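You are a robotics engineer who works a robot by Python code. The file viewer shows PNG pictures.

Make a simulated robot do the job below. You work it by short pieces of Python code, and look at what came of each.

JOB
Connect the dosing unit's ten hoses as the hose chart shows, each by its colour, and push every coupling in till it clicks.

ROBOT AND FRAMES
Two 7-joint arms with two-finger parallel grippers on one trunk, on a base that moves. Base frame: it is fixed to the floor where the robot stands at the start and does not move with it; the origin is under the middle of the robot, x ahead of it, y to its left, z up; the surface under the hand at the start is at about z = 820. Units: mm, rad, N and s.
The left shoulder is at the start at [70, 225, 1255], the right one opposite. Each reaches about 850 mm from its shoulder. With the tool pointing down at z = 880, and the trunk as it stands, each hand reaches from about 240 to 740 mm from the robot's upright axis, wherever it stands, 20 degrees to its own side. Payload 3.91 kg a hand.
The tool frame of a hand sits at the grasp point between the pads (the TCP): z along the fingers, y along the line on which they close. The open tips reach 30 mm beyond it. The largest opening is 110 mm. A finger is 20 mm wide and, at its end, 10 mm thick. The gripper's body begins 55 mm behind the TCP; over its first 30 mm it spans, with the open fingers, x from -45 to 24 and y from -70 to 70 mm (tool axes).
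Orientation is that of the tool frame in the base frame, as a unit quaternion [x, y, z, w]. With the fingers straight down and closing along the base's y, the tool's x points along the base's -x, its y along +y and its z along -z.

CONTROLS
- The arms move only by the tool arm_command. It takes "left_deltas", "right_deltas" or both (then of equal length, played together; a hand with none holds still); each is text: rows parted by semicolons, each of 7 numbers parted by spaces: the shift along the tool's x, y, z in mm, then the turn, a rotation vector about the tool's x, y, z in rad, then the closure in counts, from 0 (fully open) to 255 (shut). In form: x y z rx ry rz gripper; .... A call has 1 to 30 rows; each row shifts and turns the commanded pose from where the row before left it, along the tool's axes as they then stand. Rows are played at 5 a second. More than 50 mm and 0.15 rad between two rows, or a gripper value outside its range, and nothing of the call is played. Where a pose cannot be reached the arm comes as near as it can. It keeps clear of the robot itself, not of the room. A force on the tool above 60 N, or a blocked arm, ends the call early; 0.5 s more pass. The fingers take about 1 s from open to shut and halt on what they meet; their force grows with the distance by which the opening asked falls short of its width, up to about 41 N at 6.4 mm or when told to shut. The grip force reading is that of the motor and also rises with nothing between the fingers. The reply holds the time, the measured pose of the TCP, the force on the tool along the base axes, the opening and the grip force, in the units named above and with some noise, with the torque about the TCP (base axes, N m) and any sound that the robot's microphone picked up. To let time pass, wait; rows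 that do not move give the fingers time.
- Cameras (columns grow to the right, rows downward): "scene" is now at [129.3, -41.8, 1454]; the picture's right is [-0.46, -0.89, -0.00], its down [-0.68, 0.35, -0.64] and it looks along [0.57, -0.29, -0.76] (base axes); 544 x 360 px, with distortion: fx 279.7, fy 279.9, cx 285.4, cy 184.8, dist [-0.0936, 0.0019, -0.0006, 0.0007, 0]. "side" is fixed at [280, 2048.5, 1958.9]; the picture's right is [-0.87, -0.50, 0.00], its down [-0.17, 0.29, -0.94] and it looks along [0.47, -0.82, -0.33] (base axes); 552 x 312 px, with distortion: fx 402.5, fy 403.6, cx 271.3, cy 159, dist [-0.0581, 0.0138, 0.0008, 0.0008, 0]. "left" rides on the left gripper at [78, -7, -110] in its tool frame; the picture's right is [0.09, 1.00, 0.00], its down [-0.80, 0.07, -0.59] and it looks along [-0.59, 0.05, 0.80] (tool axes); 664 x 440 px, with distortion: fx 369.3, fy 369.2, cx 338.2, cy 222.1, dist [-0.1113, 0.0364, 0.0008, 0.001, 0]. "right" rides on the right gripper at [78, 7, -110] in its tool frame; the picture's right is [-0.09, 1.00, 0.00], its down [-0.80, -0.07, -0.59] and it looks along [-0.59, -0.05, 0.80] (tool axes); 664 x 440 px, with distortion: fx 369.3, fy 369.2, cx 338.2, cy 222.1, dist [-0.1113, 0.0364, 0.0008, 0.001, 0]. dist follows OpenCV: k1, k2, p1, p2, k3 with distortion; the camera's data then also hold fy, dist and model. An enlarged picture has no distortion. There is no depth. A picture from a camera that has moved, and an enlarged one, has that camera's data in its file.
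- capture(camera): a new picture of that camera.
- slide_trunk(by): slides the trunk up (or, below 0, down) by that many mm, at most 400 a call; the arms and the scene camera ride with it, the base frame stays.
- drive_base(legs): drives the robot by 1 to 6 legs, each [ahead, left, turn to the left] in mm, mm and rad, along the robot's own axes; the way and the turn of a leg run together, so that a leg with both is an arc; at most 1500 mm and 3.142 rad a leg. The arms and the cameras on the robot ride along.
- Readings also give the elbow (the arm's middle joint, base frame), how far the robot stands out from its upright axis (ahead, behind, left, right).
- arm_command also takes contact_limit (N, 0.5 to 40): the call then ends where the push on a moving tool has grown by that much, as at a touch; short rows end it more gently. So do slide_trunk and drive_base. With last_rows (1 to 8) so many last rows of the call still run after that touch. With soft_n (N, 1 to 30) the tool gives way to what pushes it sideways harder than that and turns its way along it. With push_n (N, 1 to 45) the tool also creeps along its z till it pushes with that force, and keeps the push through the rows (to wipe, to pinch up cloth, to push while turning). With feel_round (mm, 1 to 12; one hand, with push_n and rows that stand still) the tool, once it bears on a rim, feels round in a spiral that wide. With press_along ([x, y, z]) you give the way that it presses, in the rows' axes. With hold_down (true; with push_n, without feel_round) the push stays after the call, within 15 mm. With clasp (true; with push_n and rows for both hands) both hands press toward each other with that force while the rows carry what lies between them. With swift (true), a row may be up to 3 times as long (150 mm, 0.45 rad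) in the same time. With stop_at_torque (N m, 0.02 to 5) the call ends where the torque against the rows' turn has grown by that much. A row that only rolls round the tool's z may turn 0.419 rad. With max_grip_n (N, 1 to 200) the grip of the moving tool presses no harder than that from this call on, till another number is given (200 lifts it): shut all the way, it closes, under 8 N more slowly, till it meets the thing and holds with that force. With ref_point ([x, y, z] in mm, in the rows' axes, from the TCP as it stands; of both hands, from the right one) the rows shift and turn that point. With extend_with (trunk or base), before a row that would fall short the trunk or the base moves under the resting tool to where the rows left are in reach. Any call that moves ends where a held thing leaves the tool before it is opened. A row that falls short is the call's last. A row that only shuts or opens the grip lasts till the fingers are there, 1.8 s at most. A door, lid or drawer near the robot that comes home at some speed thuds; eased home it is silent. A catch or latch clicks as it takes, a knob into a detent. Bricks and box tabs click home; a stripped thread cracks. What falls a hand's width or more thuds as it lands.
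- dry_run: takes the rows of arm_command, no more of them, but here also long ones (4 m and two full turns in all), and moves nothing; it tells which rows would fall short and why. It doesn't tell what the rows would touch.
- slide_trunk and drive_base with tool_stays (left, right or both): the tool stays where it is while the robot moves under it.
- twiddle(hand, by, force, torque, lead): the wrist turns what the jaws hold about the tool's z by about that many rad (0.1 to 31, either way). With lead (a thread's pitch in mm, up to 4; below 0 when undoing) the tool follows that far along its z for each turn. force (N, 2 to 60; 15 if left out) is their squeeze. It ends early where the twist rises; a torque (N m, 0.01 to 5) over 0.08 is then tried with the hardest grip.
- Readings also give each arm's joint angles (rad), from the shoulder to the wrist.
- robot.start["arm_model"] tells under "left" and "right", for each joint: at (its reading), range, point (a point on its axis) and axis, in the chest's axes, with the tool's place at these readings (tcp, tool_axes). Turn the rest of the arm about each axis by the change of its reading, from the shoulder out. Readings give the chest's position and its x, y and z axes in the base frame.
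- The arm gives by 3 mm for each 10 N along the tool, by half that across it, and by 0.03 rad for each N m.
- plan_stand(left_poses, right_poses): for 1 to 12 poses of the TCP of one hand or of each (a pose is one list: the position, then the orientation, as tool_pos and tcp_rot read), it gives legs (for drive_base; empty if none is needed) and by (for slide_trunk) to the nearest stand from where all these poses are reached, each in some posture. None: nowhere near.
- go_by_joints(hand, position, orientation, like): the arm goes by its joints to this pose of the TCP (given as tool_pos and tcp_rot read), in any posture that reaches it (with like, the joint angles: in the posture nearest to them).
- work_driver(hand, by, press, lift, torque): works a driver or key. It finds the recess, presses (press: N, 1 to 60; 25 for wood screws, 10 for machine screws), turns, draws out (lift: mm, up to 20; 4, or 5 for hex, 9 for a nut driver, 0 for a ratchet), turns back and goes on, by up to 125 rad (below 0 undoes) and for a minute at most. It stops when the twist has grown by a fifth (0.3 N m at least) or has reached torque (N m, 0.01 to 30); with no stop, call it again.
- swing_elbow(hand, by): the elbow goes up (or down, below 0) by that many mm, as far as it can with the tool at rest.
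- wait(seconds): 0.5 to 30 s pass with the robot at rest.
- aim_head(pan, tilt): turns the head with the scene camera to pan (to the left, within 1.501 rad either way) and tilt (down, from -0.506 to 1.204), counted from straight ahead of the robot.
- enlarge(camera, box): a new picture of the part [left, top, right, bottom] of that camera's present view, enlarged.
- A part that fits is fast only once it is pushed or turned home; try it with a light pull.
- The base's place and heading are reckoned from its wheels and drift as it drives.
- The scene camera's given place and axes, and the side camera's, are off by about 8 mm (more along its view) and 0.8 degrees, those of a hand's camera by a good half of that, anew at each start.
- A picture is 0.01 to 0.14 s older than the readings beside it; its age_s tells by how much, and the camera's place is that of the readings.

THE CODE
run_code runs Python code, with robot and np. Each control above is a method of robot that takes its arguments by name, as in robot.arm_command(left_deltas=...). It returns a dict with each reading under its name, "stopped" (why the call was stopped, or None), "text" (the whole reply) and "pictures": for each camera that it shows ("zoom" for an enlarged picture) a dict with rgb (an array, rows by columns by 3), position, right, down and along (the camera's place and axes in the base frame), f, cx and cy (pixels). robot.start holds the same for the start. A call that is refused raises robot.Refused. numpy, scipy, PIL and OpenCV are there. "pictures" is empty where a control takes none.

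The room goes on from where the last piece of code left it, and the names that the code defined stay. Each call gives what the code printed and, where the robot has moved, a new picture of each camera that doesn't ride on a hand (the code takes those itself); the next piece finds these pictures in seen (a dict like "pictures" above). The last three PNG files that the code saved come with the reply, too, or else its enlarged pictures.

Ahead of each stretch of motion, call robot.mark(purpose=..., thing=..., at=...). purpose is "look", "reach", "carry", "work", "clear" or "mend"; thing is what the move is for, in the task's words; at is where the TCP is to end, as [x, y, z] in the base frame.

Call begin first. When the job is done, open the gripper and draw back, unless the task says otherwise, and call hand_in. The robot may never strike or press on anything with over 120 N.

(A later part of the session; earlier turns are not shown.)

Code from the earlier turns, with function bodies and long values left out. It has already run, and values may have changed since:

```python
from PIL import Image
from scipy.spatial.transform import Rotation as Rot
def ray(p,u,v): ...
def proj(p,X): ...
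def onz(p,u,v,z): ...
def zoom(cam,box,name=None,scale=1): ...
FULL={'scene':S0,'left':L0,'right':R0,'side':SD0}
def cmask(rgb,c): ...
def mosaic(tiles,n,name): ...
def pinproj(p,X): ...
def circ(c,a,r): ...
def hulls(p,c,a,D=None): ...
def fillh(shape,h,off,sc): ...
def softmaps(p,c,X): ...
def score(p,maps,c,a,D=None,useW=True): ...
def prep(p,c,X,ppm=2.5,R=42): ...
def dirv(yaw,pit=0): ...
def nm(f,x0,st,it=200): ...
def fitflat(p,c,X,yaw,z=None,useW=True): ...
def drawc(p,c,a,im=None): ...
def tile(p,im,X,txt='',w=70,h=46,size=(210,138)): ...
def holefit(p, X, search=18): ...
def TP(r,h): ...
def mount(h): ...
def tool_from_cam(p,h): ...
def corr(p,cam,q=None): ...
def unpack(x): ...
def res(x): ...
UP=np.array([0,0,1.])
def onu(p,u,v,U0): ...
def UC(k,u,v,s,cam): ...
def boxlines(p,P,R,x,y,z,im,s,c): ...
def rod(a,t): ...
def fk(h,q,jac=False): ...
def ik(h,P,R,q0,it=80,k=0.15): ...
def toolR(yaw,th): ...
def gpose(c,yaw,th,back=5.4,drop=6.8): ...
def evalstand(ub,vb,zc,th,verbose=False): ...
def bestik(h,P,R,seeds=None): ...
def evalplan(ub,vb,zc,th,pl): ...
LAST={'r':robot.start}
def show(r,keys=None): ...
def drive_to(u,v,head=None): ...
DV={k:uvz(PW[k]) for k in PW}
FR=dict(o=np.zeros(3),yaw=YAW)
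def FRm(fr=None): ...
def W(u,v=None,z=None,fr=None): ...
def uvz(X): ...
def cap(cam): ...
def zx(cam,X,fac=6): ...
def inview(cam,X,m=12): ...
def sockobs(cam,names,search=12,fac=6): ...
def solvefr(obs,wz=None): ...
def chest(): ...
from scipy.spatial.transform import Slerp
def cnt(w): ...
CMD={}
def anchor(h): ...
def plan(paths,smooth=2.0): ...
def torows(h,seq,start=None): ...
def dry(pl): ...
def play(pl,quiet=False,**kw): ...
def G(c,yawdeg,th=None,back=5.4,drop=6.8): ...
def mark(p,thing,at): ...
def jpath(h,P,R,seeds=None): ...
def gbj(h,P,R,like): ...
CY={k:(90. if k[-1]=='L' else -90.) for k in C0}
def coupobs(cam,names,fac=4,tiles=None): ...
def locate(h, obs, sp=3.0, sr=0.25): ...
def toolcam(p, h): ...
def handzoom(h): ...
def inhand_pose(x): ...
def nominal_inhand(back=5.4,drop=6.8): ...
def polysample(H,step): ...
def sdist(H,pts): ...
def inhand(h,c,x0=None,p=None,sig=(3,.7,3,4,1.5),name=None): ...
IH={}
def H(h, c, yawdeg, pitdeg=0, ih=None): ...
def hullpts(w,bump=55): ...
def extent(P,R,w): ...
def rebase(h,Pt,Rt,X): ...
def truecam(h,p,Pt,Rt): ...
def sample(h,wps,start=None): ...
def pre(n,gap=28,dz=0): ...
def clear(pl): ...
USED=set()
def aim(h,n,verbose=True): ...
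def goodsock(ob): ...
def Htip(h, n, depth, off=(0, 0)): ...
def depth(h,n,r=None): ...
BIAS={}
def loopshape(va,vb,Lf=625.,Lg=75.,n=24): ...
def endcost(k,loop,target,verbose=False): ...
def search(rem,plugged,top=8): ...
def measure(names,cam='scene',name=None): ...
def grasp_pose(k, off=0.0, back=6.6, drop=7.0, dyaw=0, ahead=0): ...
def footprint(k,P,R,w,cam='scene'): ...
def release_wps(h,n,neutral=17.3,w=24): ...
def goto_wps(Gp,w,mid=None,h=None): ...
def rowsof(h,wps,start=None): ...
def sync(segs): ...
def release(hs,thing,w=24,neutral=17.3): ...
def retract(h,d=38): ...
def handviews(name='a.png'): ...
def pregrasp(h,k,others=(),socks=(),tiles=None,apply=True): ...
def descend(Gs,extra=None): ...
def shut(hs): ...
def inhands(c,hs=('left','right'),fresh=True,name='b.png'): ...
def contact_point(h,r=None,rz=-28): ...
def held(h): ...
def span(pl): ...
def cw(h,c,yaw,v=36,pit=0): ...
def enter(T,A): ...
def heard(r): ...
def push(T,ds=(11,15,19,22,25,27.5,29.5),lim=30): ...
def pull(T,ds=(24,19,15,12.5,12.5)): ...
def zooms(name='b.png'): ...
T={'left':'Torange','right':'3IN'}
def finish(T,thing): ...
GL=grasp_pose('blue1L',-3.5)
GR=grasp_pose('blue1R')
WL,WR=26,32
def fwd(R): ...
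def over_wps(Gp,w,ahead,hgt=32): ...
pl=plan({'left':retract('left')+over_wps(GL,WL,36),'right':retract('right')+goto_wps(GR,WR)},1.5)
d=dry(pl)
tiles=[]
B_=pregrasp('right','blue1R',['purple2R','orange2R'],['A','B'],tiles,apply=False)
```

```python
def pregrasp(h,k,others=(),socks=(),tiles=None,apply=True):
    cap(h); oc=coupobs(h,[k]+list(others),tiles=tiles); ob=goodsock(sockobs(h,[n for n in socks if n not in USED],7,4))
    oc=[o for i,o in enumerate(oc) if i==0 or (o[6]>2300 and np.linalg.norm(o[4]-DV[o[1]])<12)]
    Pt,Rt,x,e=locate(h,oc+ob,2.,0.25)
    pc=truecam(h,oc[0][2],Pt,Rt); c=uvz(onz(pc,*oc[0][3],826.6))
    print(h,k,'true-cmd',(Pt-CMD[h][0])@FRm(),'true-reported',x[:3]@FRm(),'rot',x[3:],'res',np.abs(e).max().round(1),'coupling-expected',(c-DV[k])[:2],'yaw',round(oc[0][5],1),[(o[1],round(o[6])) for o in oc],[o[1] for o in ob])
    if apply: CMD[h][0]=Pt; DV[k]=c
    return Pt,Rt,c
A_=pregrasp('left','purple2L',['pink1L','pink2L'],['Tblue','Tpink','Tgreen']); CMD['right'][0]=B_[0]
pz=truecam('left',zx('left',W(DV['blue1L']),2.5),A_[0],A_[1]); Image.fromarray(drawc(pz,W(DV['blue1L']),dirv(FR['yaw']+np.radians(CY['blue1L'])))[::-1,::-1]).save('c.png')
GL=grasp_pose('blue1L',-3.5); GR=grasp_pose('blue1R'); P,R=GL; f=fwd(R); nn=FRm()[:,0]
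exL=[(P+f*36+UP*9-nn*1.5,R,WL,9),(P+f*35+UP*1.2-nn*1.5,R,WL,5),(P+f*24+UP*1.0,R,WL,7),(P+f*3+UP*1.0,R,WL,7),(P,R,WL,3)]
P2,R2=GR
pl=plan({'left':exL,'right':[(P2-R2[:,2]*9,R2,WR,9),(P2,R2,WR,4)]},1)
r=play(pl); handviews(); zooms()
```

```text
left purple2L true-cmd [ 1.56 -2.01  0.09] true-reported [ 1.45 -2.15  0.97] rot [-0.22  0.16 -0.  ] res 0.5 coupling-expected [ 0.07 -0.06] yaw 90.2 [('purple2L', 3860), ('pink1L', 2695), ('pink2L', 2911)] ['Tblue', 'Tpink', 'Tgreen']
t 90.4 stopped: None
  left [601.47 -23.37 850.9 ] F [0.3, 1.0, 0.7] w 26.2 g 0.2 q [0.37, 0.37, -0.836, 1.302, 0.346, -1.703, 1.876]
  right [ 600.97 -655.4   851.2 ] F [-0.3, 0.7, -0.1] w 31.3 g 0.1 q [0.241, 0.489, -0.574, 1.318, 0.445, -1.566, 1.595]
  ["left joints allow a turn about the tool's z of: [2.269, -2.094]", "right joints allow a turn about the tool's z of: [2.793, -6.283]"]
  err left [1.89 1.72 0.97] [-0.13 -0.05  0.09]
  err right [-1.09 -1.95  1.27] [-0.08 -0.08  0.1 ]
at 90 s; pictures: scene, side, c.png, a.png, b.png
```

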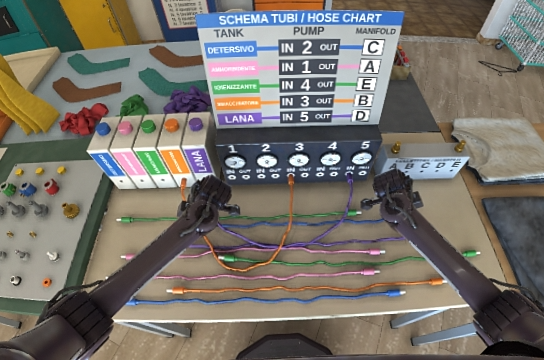

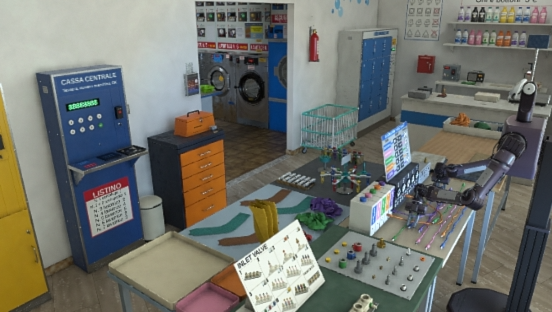

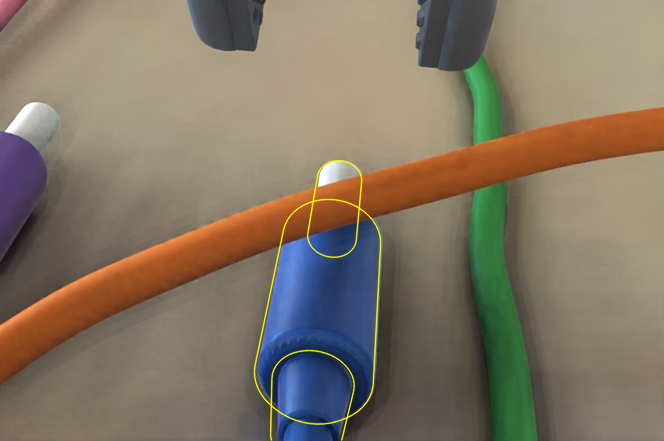

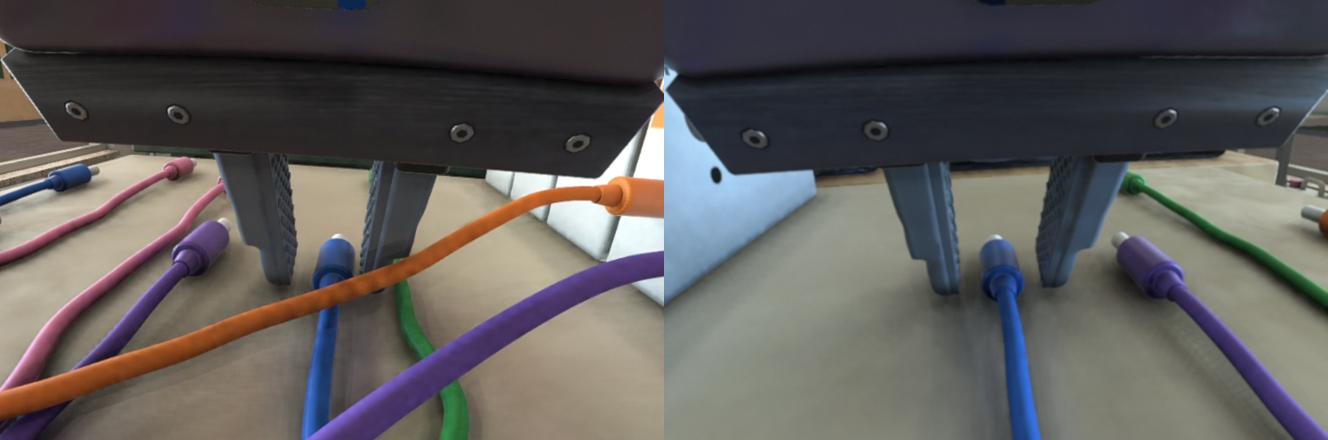

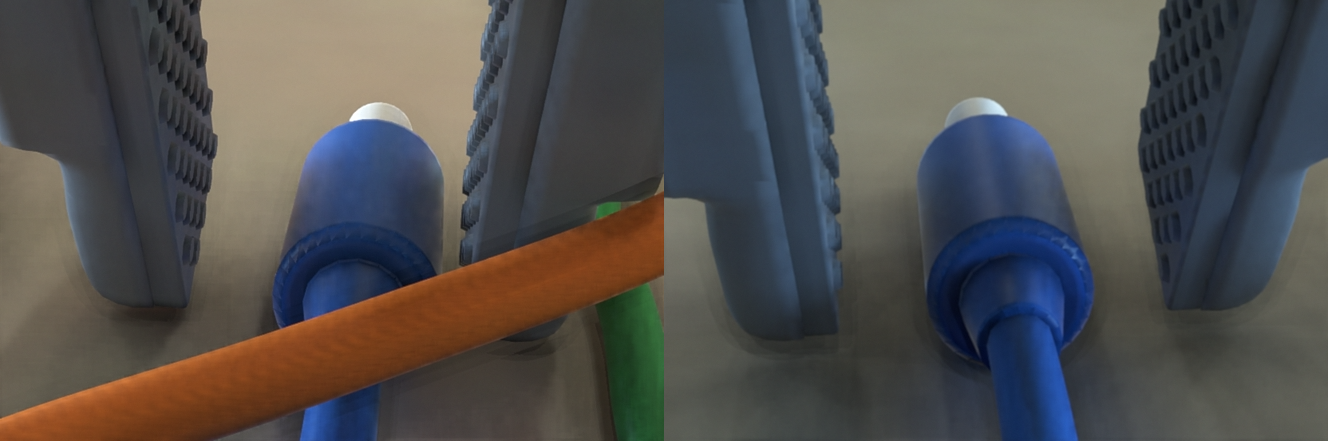

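```python
shut(['left','right']); inhands('blue'); print(held('left'),held('right'))
segs=[{'left':[cw('left',[585,-8,875],88,22)],'right':[cw('right',[595,-668,880],-88,22)]},
 {'left':[cw('left',[520,-10,925],78,32)],'right':[cw('right',[555,-666,925],-80,32)]},
 {'left':[cw('left',[425,-18,955],58,32)],'right':[cw('right',[490,-664,955],-66,32)]}]
pl=plan(sync(segs)); span(pl); d=dry(pl); print(d)
```

```text
shut {'left': (14.2, 41.3, [0.9, 1.7, 0.1]), 'right': (14.4, 41.0, [-0.1, -0.1, 0.6])} 91.4
left in hand: ahead of corner 8.1, above corner 5.8, side 0.14, pitch -0.6 yaw -0.0 | edges 47+16 rms 0.16
right in hand: ahead of corner 9.4, above corner 6.1, side -0.44, pitch -0.2 yaw 0.3 | edges 62+15 rms 0.41
[599.45  -7.98 825.45] [ 601.27 -671.9   825.67]
span [620, 619, 617, 616, 615, 614, 613, 612, 612, 611, 611]
(11, 'every row is in reach')
at 91 s; pictures: scene, side, b.png
```

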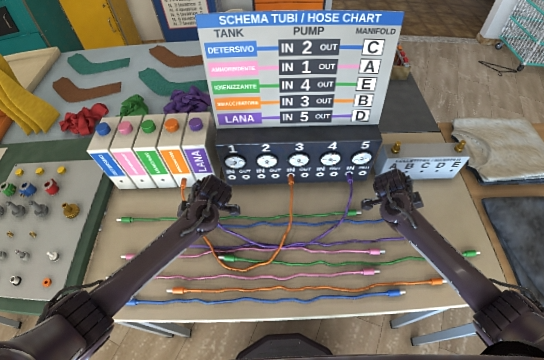

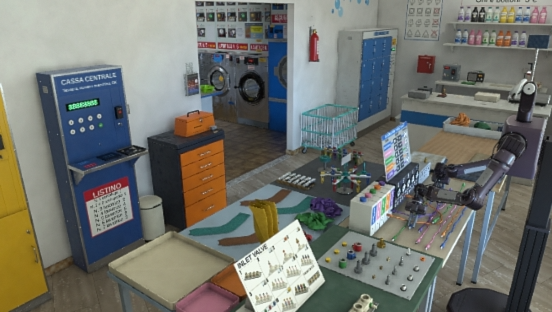

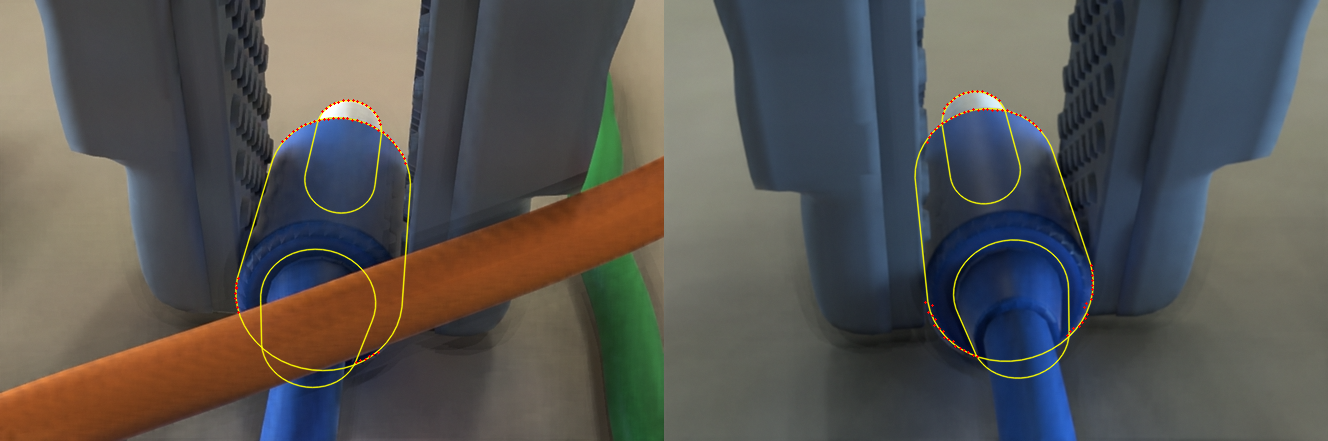

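```python
mark('carry','blue hose to pump 2 OUT and manifold C',pl['left'][-1][0])
r=play(pl)
cap('scene'); zoom('scene',[90,130,460,360],'a.png',2); cap('side'); zoom('side',[345,140,500,255],'b.png',2)
```

```text
t 94.1 stopped: None
  left [417.01 -31.79 980.8 ] F [0.4, -0.9, -0.3] w 14.2 g 41.1 q [0.033, 1.04, -0.988, 2.379, 0.169, -1.794, 1.981]
  right [ 482.62 -647.83  981.3 ] F [0.1, -0.7, 0.0] w 14.4 g 41.7 q [-0.382, 0.862, -0.271, 2.199, 0.419, -1.63, 1.386]
  ["left joints allow a turn about the tool's z of: [1.571, -1.047]", "right joints allow a turn about the tool's z of: [2.094, -5.411]"]
  err left [0.82 0.57 1.14] [-0.25  0.16  0.05]
  err right [-0.31 -0.79  1.98] [-0.23 -0.01 -0.21]
at 95 s; pictures: scene, side, a.png, b.png
```

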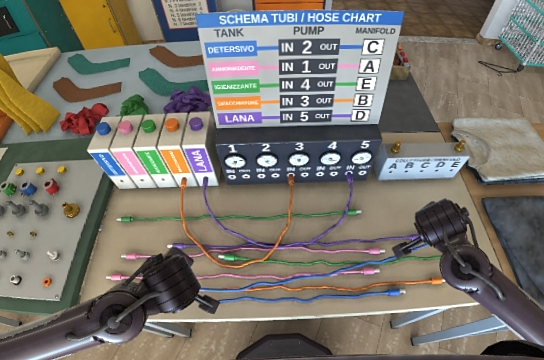

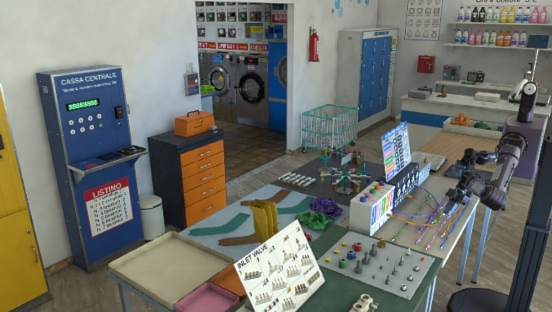

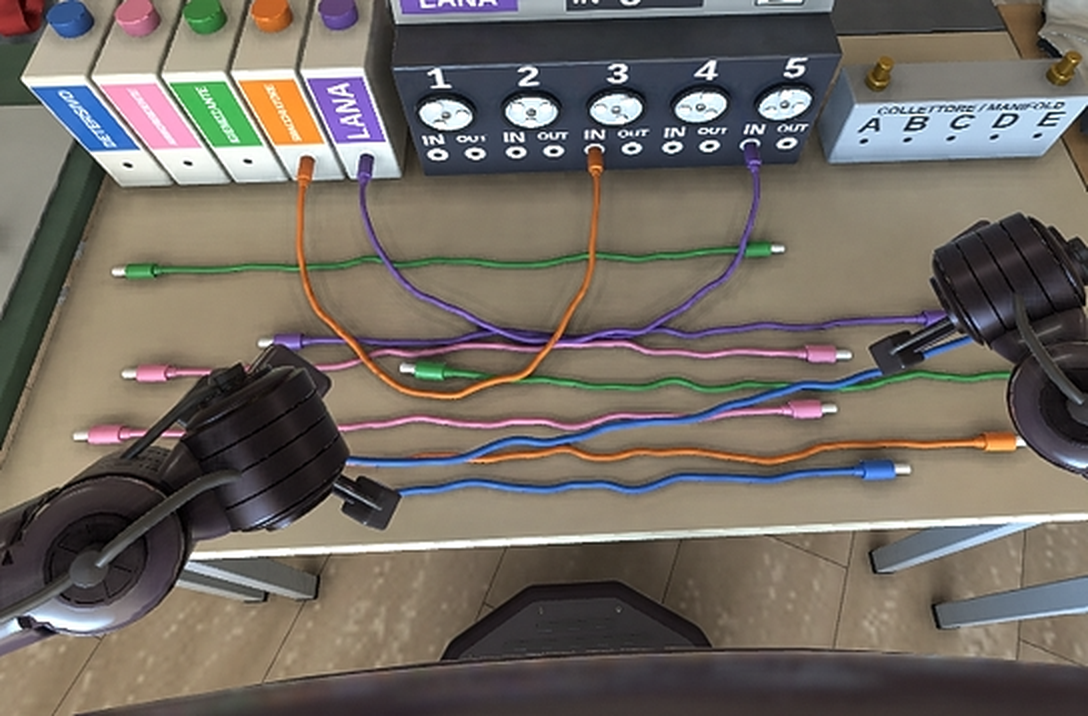

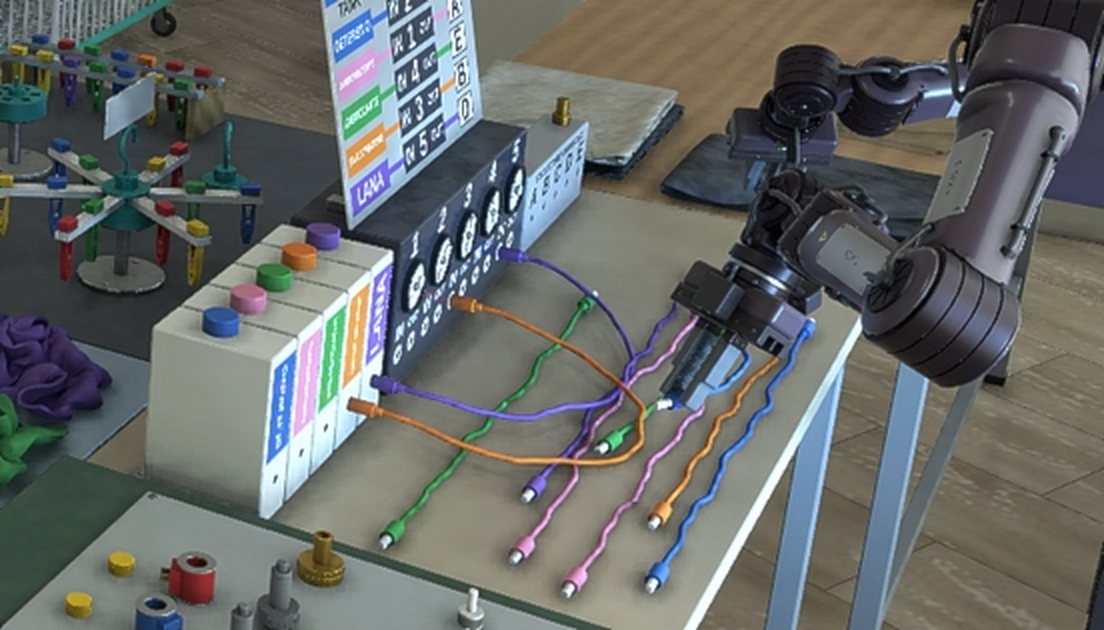

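```python
def lay(T,top,mid,gap,pre_segs=()):
    vL,vR=DV[T['left']][1],DV[T['right']][1]
    segs=list(pre_segs)+[{'left':[cw('left',[top[0],vL+top[2],top[1]],8)],'right':[cw('right',[top[0],vR-top[3],top[1]],-8)]},
      {'left':[cw('left',[mid[0],vL,mid[1]],0,30)],'right':[cw('right',[mid[0],vR,mid[1]],0,30)]},
      {h:[cw(h,pre(n,gap),0,20)] for h,n in T.items()}]
    return plan(sync(segs),2.5)
T={'left':'2OUT','right':'C'}; GAP=11
pl=lay(T,(600,990,15,0),(665,915),GAP); clear(pl); span(pl); d=dry(pl); print(d)
mark('carry','blue hose to pump 2 OUT and manifold C',pl['left'][-1][0])
if 'every' in d[1]:
    r=play(pl)
    inhands('blue',fresh=False); handviews()
    AL=aim('left',T['left']); AR=aim('right',T['right'])
    cap('scene'); zoom('scene',[150,130,520,360],'c.png',2)
```

```text
left max u [449, 462, 483, 504, 526, 547, 567, 587, 607, 626, 644, 662, 677, 689, 700, 707, 709] min z 858
right max u [520, 524, 534, 547, 560, 573, 585, 596, 609, 625, 643, 661, 676, 688, 699, 706, 708] min z 857
span [607, 595, 577, 558, 538, 519, 501, 482, 468, 459, 456, 454, 452, 452, 452, 452, 452]
(17, 'every row is in reach')
t 99.4 stopped: None
  left [ 685.65 -271.15  889.9 ] F [0.2, -0.3, -0.2] w 14.2 g 41.1 q [0.559, 0.243, -1.063, 1.34, -0.173, -1.091, 1.229]
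  right [ 682.27 -726.55  889.8 ] F [0.0, 0.4, -0.1] w 14.4 g 41.1 q [0.216, 0.119, 0.639, 1.309, -0.579, -0.965, -0.075]
  ["left joints allow a turn about the tool's z of: [6.109, -2.094]", "right joints allow a turn about the tool's z of: [2.094, -4.363]"]
  err left [0.89 0.97 1.84] [-0.18  0.02 -0.19]
  err right [-0.96 -3.21  2.08] [-0.09 -0.07 -0.05]
left in hand: ahead of corner 8.2, above corner 5.7, side 0.04, pitch -0.6 yaw 0.5 | edges 68+13 rms 0.37
right in hand: ahead of corner 9.6, above corner 5.9, side -0.29, pitch -0.4 yaw -0.4 | edges 66+16 rms 0.27
left [('1IN', 67), ('1OUT', 67), ('3OUT', 67), ('4IN', 67)] res 0.25 
  tip-hole [-11.37   2.61   1.08] axis yaw 0.3 pitch -0.0 true-cmd [-0.44  2.61  1.2 ] [ 0.04  0.01 -0.  ]
right [('A', 62), ('B', 62), ('D', 63), ('E', 62)] res 0.76 
  tip-hole [-11.11  -1.01   0.78] axis yaw -0.3 pitch 0.1 true-cmd [-0.23 -1.02  0.92] [ 0.09 -0.01  0.02]
at 100 s; pictures: scene, side, b.png, a.png, c.png
```

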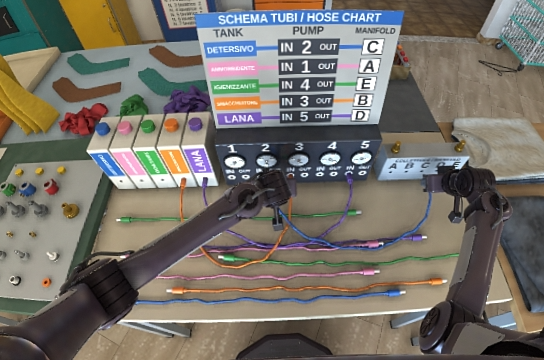

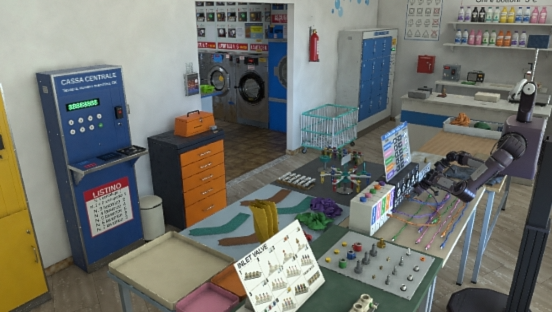

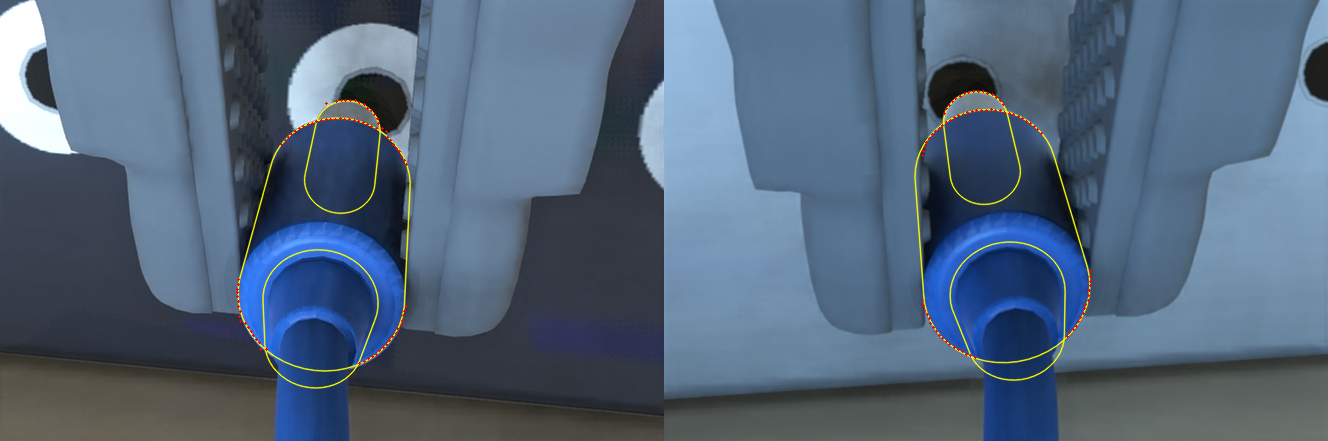

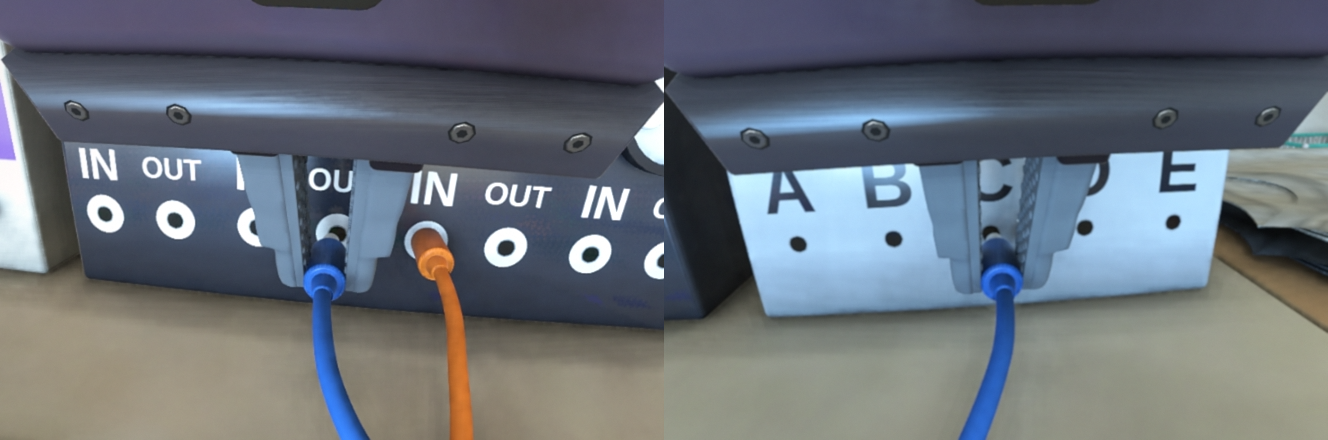

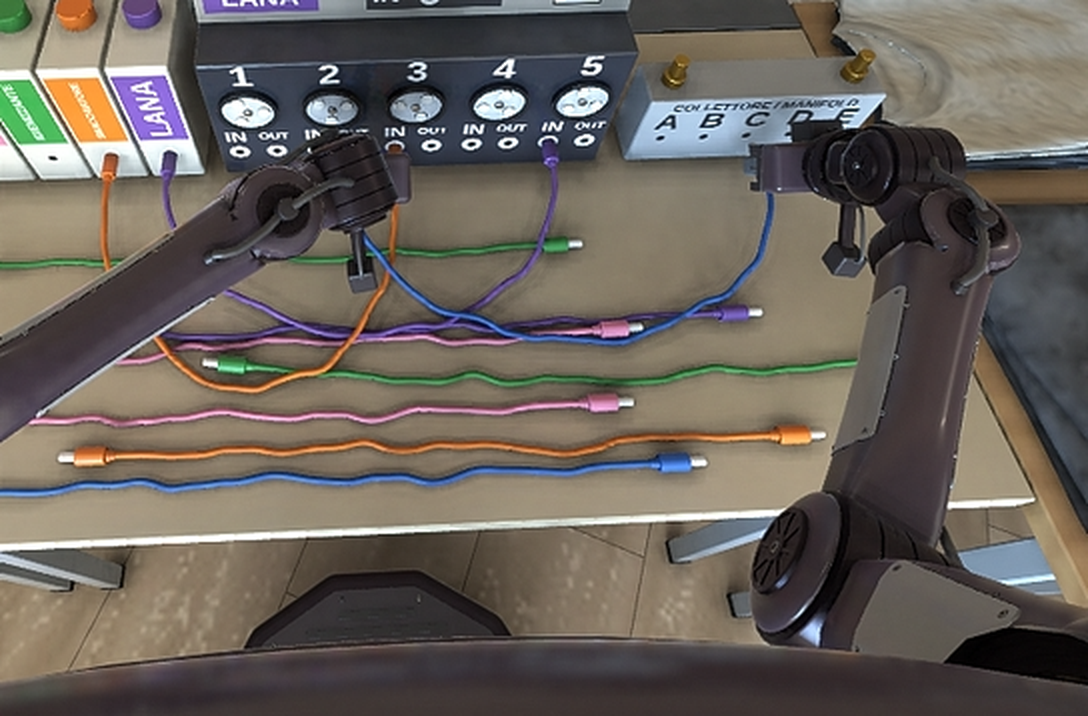

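```python
def enter(T,A,ds=(-9,-6.5,-4,-1.5,1,4,7)):
    for h in T: CMD[h][0],CMD[h][1]=A[h][0],A[h][1]; BIAS[h]=A[h][0]-TP(LAST['r'],h)[0]
    pl={}
    for h,n in T.items():
        P0,R0,_=CMD[h]; seq=[]
        for i,d in enumerate(ds):
            P,R=Htip(h,n,d); k=max(0,1-(i+1)/2); e=(P0-P)@FRm()*[0,1,1]
            seq.append((P+k*FRm()@e,Slerp([0,1],Rot.from_matrix([R,R0]))(k).as_matrix(),0))
        pl[h]=seq
    r=play(pl,quiet=True,contact_limit=9)
    print('enter',r['stopped'],{h:(depth(h,n).round(1),r[h+'_contact_force']) for h,n in T.items()}); return r
def plug(T,thing,A):
    mark('work','push '+thing+' couplings in',Htip(next(iter(T)),next(iter(T.values())),16)[0])
    r=enter(T,A)
    if r['stopped']: return False
    r=push(T); zooms()
    dv={}
    for h,n in T.items():
        a=aim(h,n,False); c,ax=inhand_pose(IH[h]); dv[h]=(uvz(a[0]+a[1]@(c+ax*30))-DV[n]).round(1)
    print('seen depth',dv)
    if ' '.join(heard(r)).count('snap')<len(T) or r['stopped']: return False
    return finish(T,thing)
print(plug(T,'blue hose',{'left':AL,'right':AR}))
cap('scene'); zoom('scene',[100,160,460,330],'c.png',2); zoom('scene',[290,190,440,289],'a.png',2)
```

```text
enter None {'left': (array([ 6.1, -0.2, -0.1]), [-1.9, 0.5, -1.9]), 'right': (array([ 6.1,  1.1, -2.4]), [-1.4, -1.8, -1.5])}
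push None ['heard: snap, snap'] {'left': (array([17.5, -0.1, -1.4]), [-20.9, 6.2, -2.1]), 'right': (array([19.5,  0.7, -0.9]), [-18.2, 0.5, -0.2])}
seen depth {'left': array([18.1,  0. , -0.9]), 'right': array([18.5, -0.4, -0.9])}
pull None [] {'left': (array([18. , -1. , -0.8]), array([ 5.7, -0.5, -3.6])), 'right': (array([19. ,  0.4, -1.3]), array([ 9.8, -2.5, -2.3]))}
released {'left': (24.2, [0.0, 0.0, -0.8]), 'right': (24.4, [-0.4, 0.7, -0.6])} None
True
at 106 s; pictures: scene, side, b.png, c.png, a.png
```

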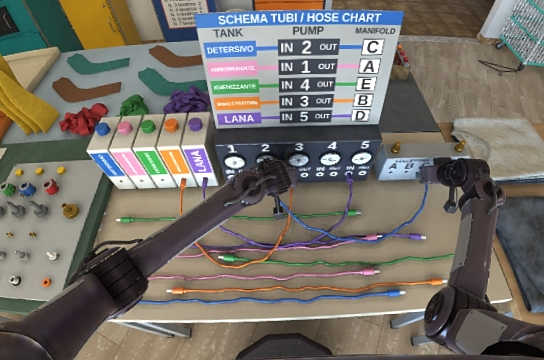

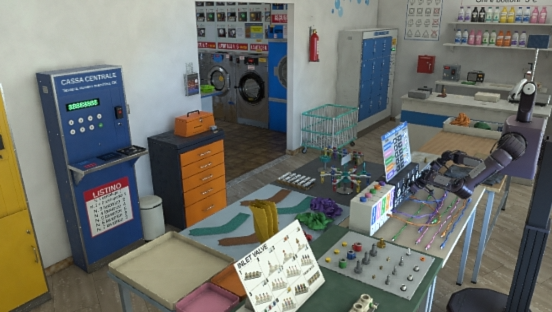

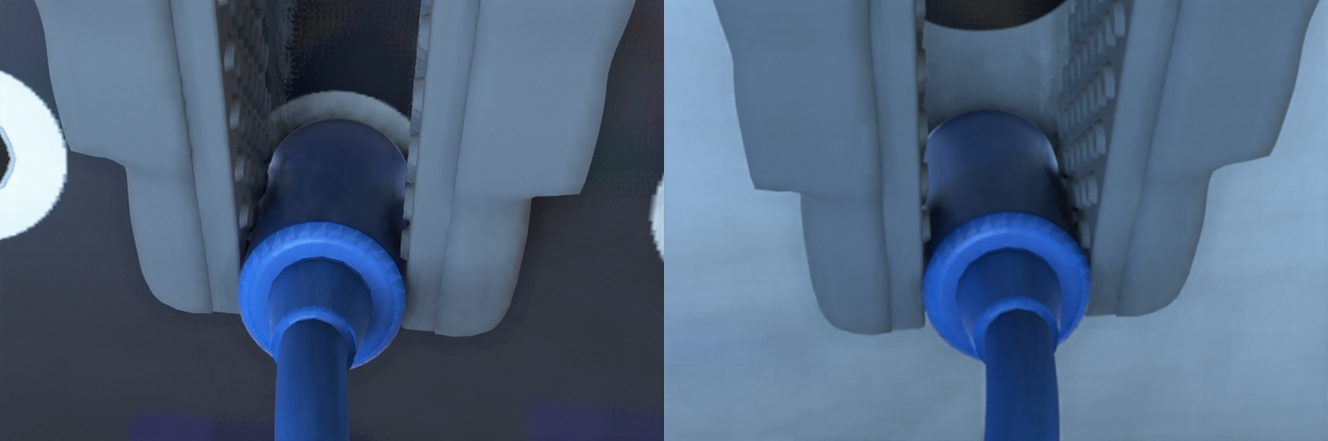

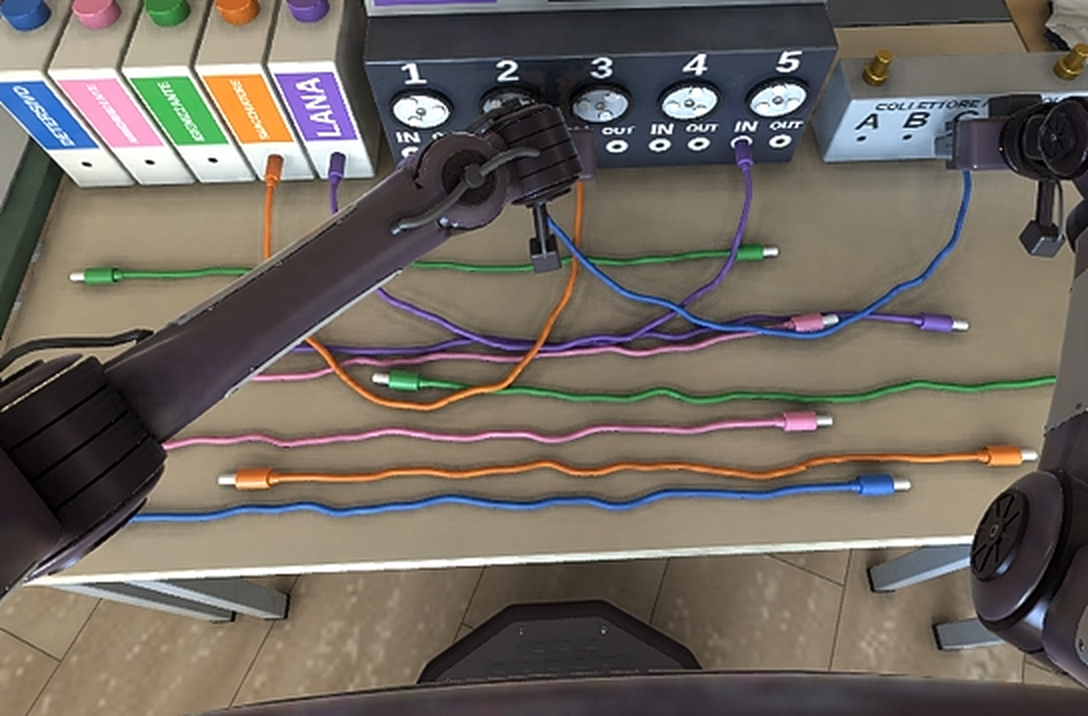

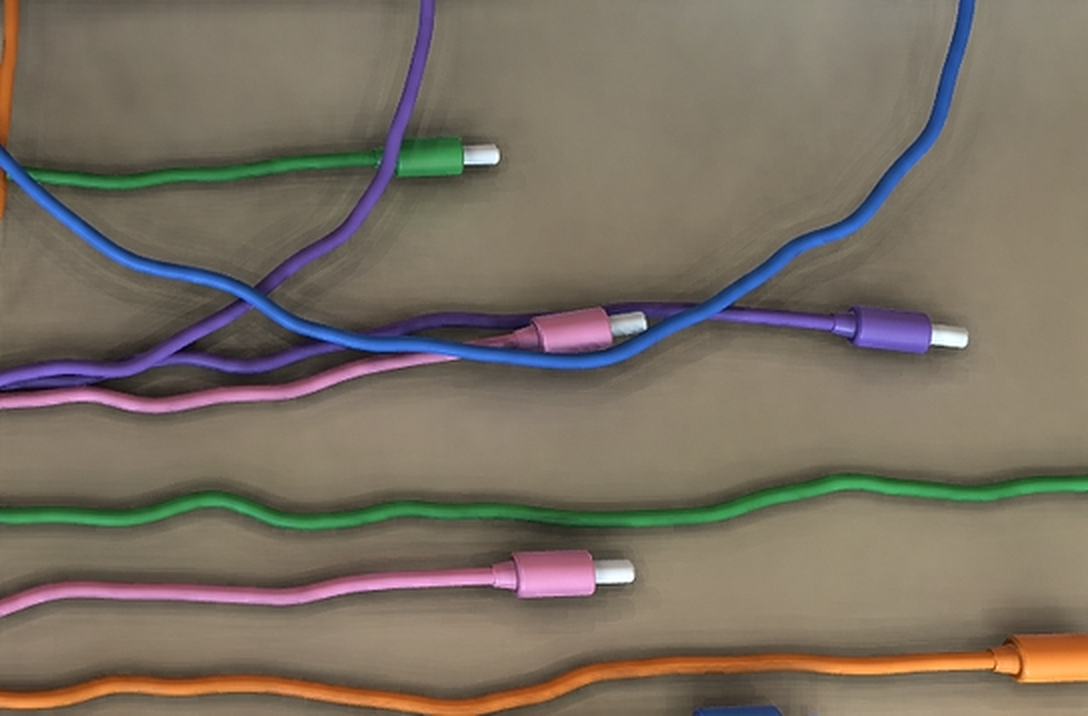

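```python
DV['green1Rnew']=np.array([629,-420,826.6]); CY['green1Rnew']=-90
measure(['green1L','purple2R','pink2R','blue2R'])
GL=grasp_pose('green1L'); GR=grasp_pose('green1Rnew'); WL,WR=32,30
P,R=GR
pl=plan({'left':retract('left')+goto_wps(GL,WL),'right':retract('right')+[(P-R[:,2]*25+UP*50,R,WR,40),(P-R[:,2]*25+UP*30,R,WR,16)]},1.5)
clear(pl); d=dry(pl); print(d)
mark('reach','green hose couplings',GL[0])
if 'every' in d[1]:
    r=play(pl); handviews()
    tiles=[]; A_=pregrasp('left','green1L',['pink1L','pink2L'],['Tblue','Tpink'],tiles); mosaic(tiles,3,'b.png')
```

```text
green1L [629.89 170.66 826.62] moved [ 0.31 -0.49] 90.1 2302
purple2R [ 545.4  -658.95  826.62] moved [3.2  1.88] -99.4 2663
pink2R [ 455.25 -505.51  826.62] moved [-0.13 -0.06] -90.4 3278
blue2R [ 397.92 -560.19  826.62] moved [0.1  0.16] -90.0 3283
left max u [734, 725, 717, 713, 711, 708, 704, 702, 702, 701, 700, 698, 695, 691, 687, 686, 686, 686, 686] min z 843
right max u [733, 724, 716, 713, 710, 708, 704, 701, 701, 701, 700, 699, 697, 694, 691, 687, 685, 685, 685] min z 862
(19, 'every row is in reach')
t 111.8 stopped: None
  left [630.17 138.59 871.9 ] F [0.0, 0.5, 0.1] w 32.1 g 0.2 q [0.298, 0.494, -0.464, 1.265, 0.276, -1.536, 1.602]
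  right [ 630.17 -390.51  902.6 ] F [-0.9, 0.8, 0.2] w 30.0 g 0.0 q [0.702, 0.028, -1.258, 0.934, 1.093, -1.958, 1.396]
  ["left joints allow a turn about the tool's z of: [6.283, -2.967]", "right joints allow a turn about the tool's z of: [1.92, -1.396]"]
  err left [ 0.21 -0.39 -0.96] [-0.21  0.03 -0.09]
  err right [ 1.17 -0.46  2.21] [ 0.03 -0.04 -0.54]
left green1L true-cmd [-2.01 -2.1  -0.52] true-reported [-0.03 -0.79 -0.86] rot [-0.15  0.15  0.01] res 0.7 coupling-expected [-0.36  0.51] yaw 90.1 [('green1L', 2701), ('pink1L', 3642)] ['Tblue', 'Tpink']
at 112 s; pictures: scene, side, a.png, b.png
```

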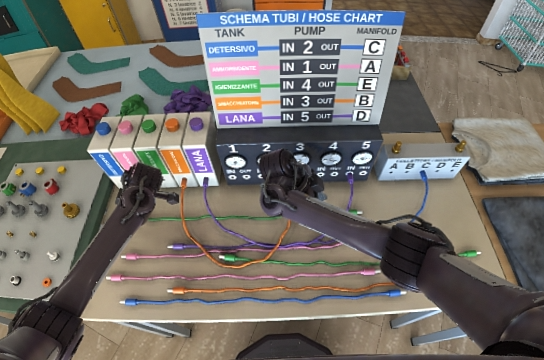

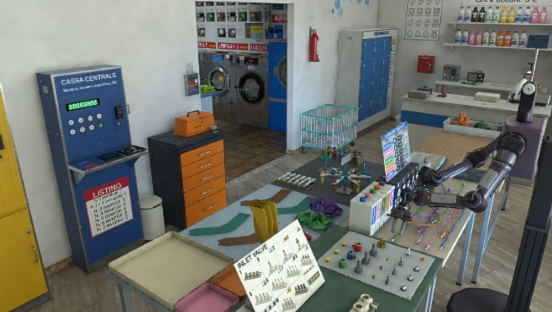

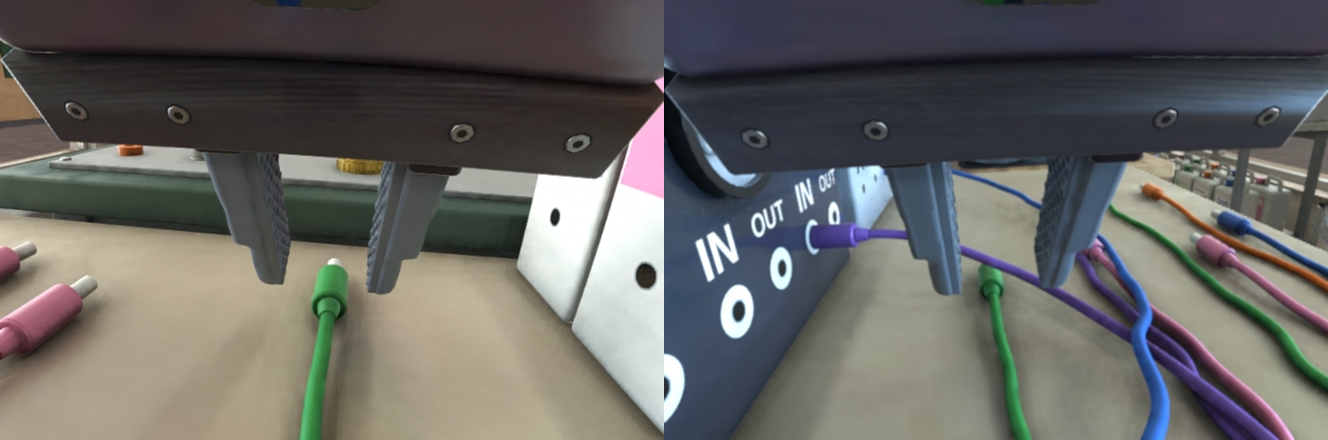

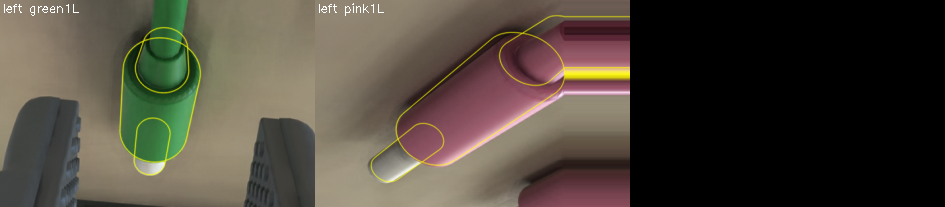

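```python
pc=corr(FULL['left'],'left'); o,d_=ray(pc,663-330,439-199); Sc=cap('scene')
for vv in(250,265,280): X=o+d_*(vv-uvz(o)[1])/(d_@FRm()[:,1]); print('green table edge',uvz(X),proj(Sc,X))
GL=grasp_pose('green1L',back=5.8)
r=descend({'left':GL})
if np.linalg.norm(r['left_contact_force'])<8:
    shut(['left']); inhands('green',['left'])
    pl=plan({'left':[cw('left',[632,182,880],84,20),cw('left',[640,222,905],62,20)]}); clear(pl); d=dry(pl); print(d)
    mark('carry','green hose, drawn clear of the purple hose',pl['left'][-1][0])
    r=play(pl); handviews()
```

```text
green table edge [622.67 250.   850.66] [ 96.62 218.5 ]
green table edge [621.87 265.   846.42] [ 92.61 219.5 ]
green table edge [621.06 280.   842.19] [ 88.66 220.49]
down {'left': ([0.5, -0.1, -0.3], array([1.8, 0.7, 0.7]))}
shut {'left': (14.1, 41.0, [-0.2, 0.3, 0.9])} 114.3
left in hand: ahead of corner 8.4, above corner 5.7, side 0.04, pitch -0.8 yaw -0.9 | edges 66+16 rms 0.60
left max u [685, 684, 685, 685, 685, 684, 683, 682] min z 825
(8, 'every row is in reach')
t 116.4 stopped: None
  left [634.02 207.28 929.  ] F [-0.5, 0.1, -0.3] w 14.1 g 41.3 q [0.065, 0.565, -0.031, 1.529, -0.113, -1.309, 1.276]
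  right [ 630.55 -390.26  901.7 ] F [-0.4, 0.8, 0.0] w 30.0 g 0.1 q [0.698, 0.026, -1.257, 0.932, 1.093, -1.955, 1.396]
  ["left joints allow a turn about the tool's z of: [5.934, -3.491]"]
  err left [ 1.98  0.34 -0.82] [-0.36 -0.21  0.34]
at 116 s; pictures: scene, side, b.png, a.png
```

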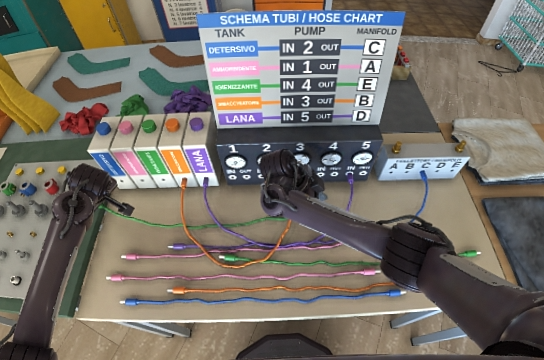

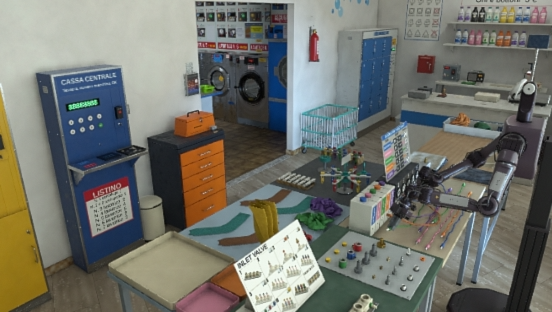

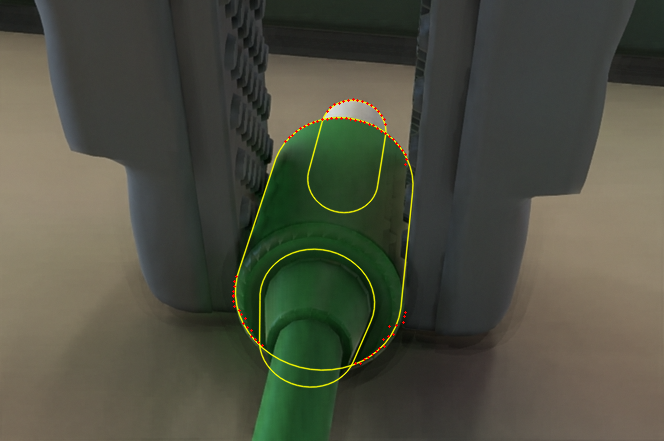

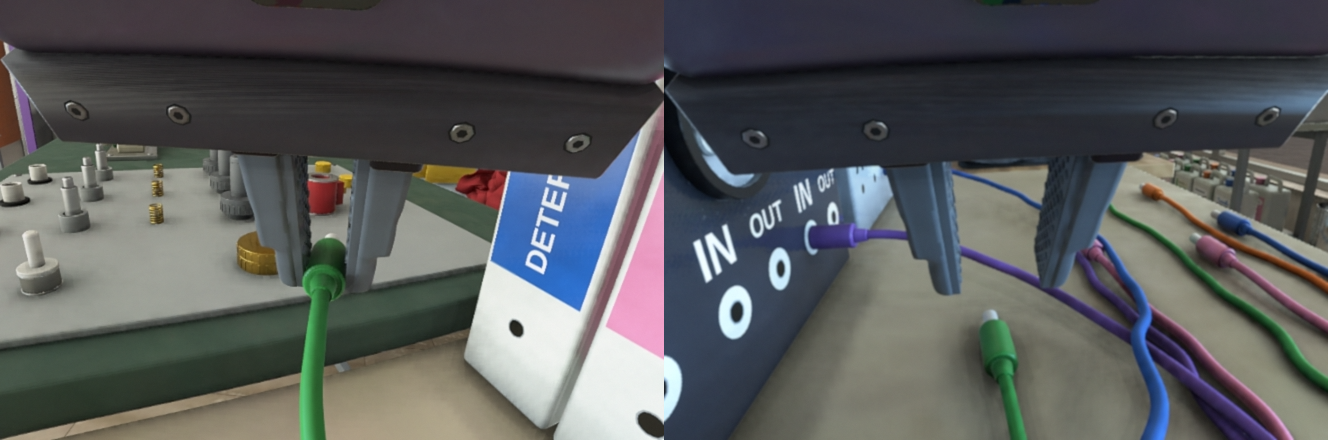

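```python
def findc(h,k,guess_uv,others=(),socks=(),tiles=None,yaw=None):
    # locate the hand from fixed landmarks, then the coupling k (which has moved) from the hand camera
    pc=cap(h); DV[k]=uvz(onz(pc,*guess_uv,826.6))
    if yaw is not None: CY[k]=yaw
    oc=coupobs(h,[k]+list(others),tiles=tiles); ob=goodsock(sockobs(h,[n for n in socks if n not in USED],7,4))
    lm=[o for o in oc[1:] if o[6]>2300 and np.linalg.norm(o[4]-DV[o[1]])<12]+ob
    Pt,Rt,x,e=locate(h,lm,2.,0.25)
    DV[k]=uvz(onz(truecam(h,oc[0][2],Pt,Rt),*oc[0][3],826.6)); CY[k]=oc[0][5]
    print(h,k,DV[k],round(CY[k],1),round(oc[0][6]),'true-cmd',(Pt-CMD[h][0])@FRm(),'true-reported',x[:3]@FRm(),'res',np.abs(e).max().round(1),[o[1] for o in lm])
    CMD[h][0]=Pt; return Pt,Rt
tiles=[]; findc('right','green1R',(663-(997-664),439-348),['pink2R','blue2R'],['4IN','4OUT'],tiles,-88); mosaic(tiles,3,'c.png')
GR=grasp_pose('green1R',back=5.8); P,R=GR
pl=plan({'right':[(P-R[:,2]*14+UP*4,R,WR,14),(P-R[:,2]*5,R,WR,7),(P,R,WR,4)]},1); print(dry(pl))
```

```text
right green1R [ 631.26 -418.89  826.6 ] -86.8 3159 true-cmd [1.51 2.01 0.8 ] true-reported [-0.29  2.16 -0.85] res 0.4 ['pink2R', 'blue2R', '4IN', '4OUT']
(7, 'every row is in reach')
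at 116 s; pictures: scene, side, c.png
```

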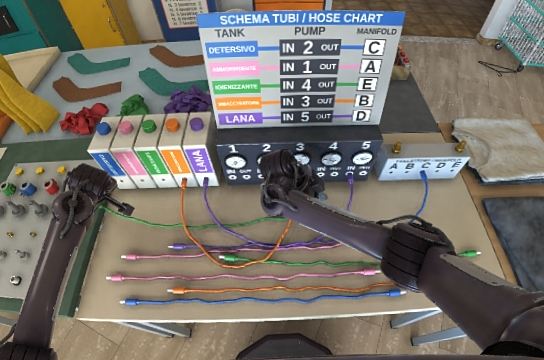

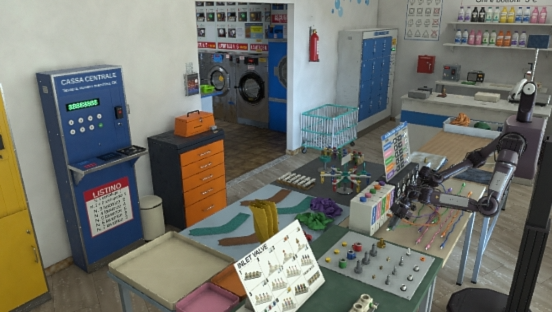

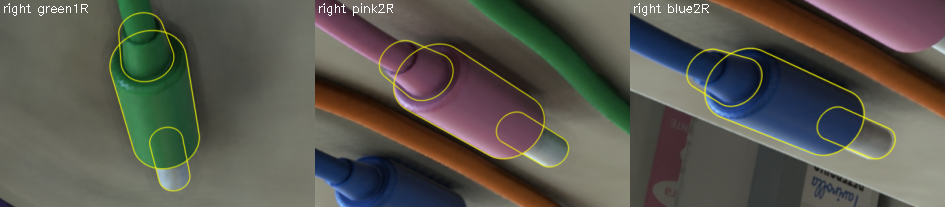

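```python
mark('reach','green hose, right coupling',GR[0])
r=play(pl,quiet=True); print(r['right_contact_force'],uvz(TP(r,'right')[0])-uvz(GR[0]))
if np.linalg.norm(r['right_contact_force'])<8:
    shut(['right']); inhands('green',['right'],name='c.png')
    T={'left':'Tgreen','right':'4IN'}; GAP=12
    segs=[{'left':[cw('left',[645,190,905],52,22)],'right':[cw('right',[636,-416,858],-75,16)]},
      {'left':[cw('left',[676,78,885],5,22)],'right':[cw('right',[676,-407,876],-6,22)]},
      {h:[cw(h,pre(n,GAP),0,12)] for h,n in T.items()}]
    pl=plan(sync(segs),2); clear(pl); span(pl); d=dry(pl); print(d)
```

```text
[-0.9, -0.1, 1.1] [-0.55 -1.34  0.69]
shut {'right': (13.8, 41.0, [0.3, -0.2, 0.2])} 119.1
right in hand: ahead of corner 8.8, above corner 5.8, side -0.45, pitch -0.2 yaw 0.4 | edges 63+17 rms 0.45
left max u [682, 682, 681, 680, 680, 679, 678, 677, 679, 680, 682, 684, 687, 693, 700, 706, 708] min z 858
right max u [685, 686, 686, 686, 687, 686, 685, 684, 681, 680, 682, 684, 687, 692, 700, 706, 708] min z 823
span [603, 590, 575, 562, 553, 544, 535, 526, 517, 508, 499, 490, 483, 479, 477, 476, 475]
(17, 'every row is in reach')
at 119 s; pictures: scene, side, c.png
```

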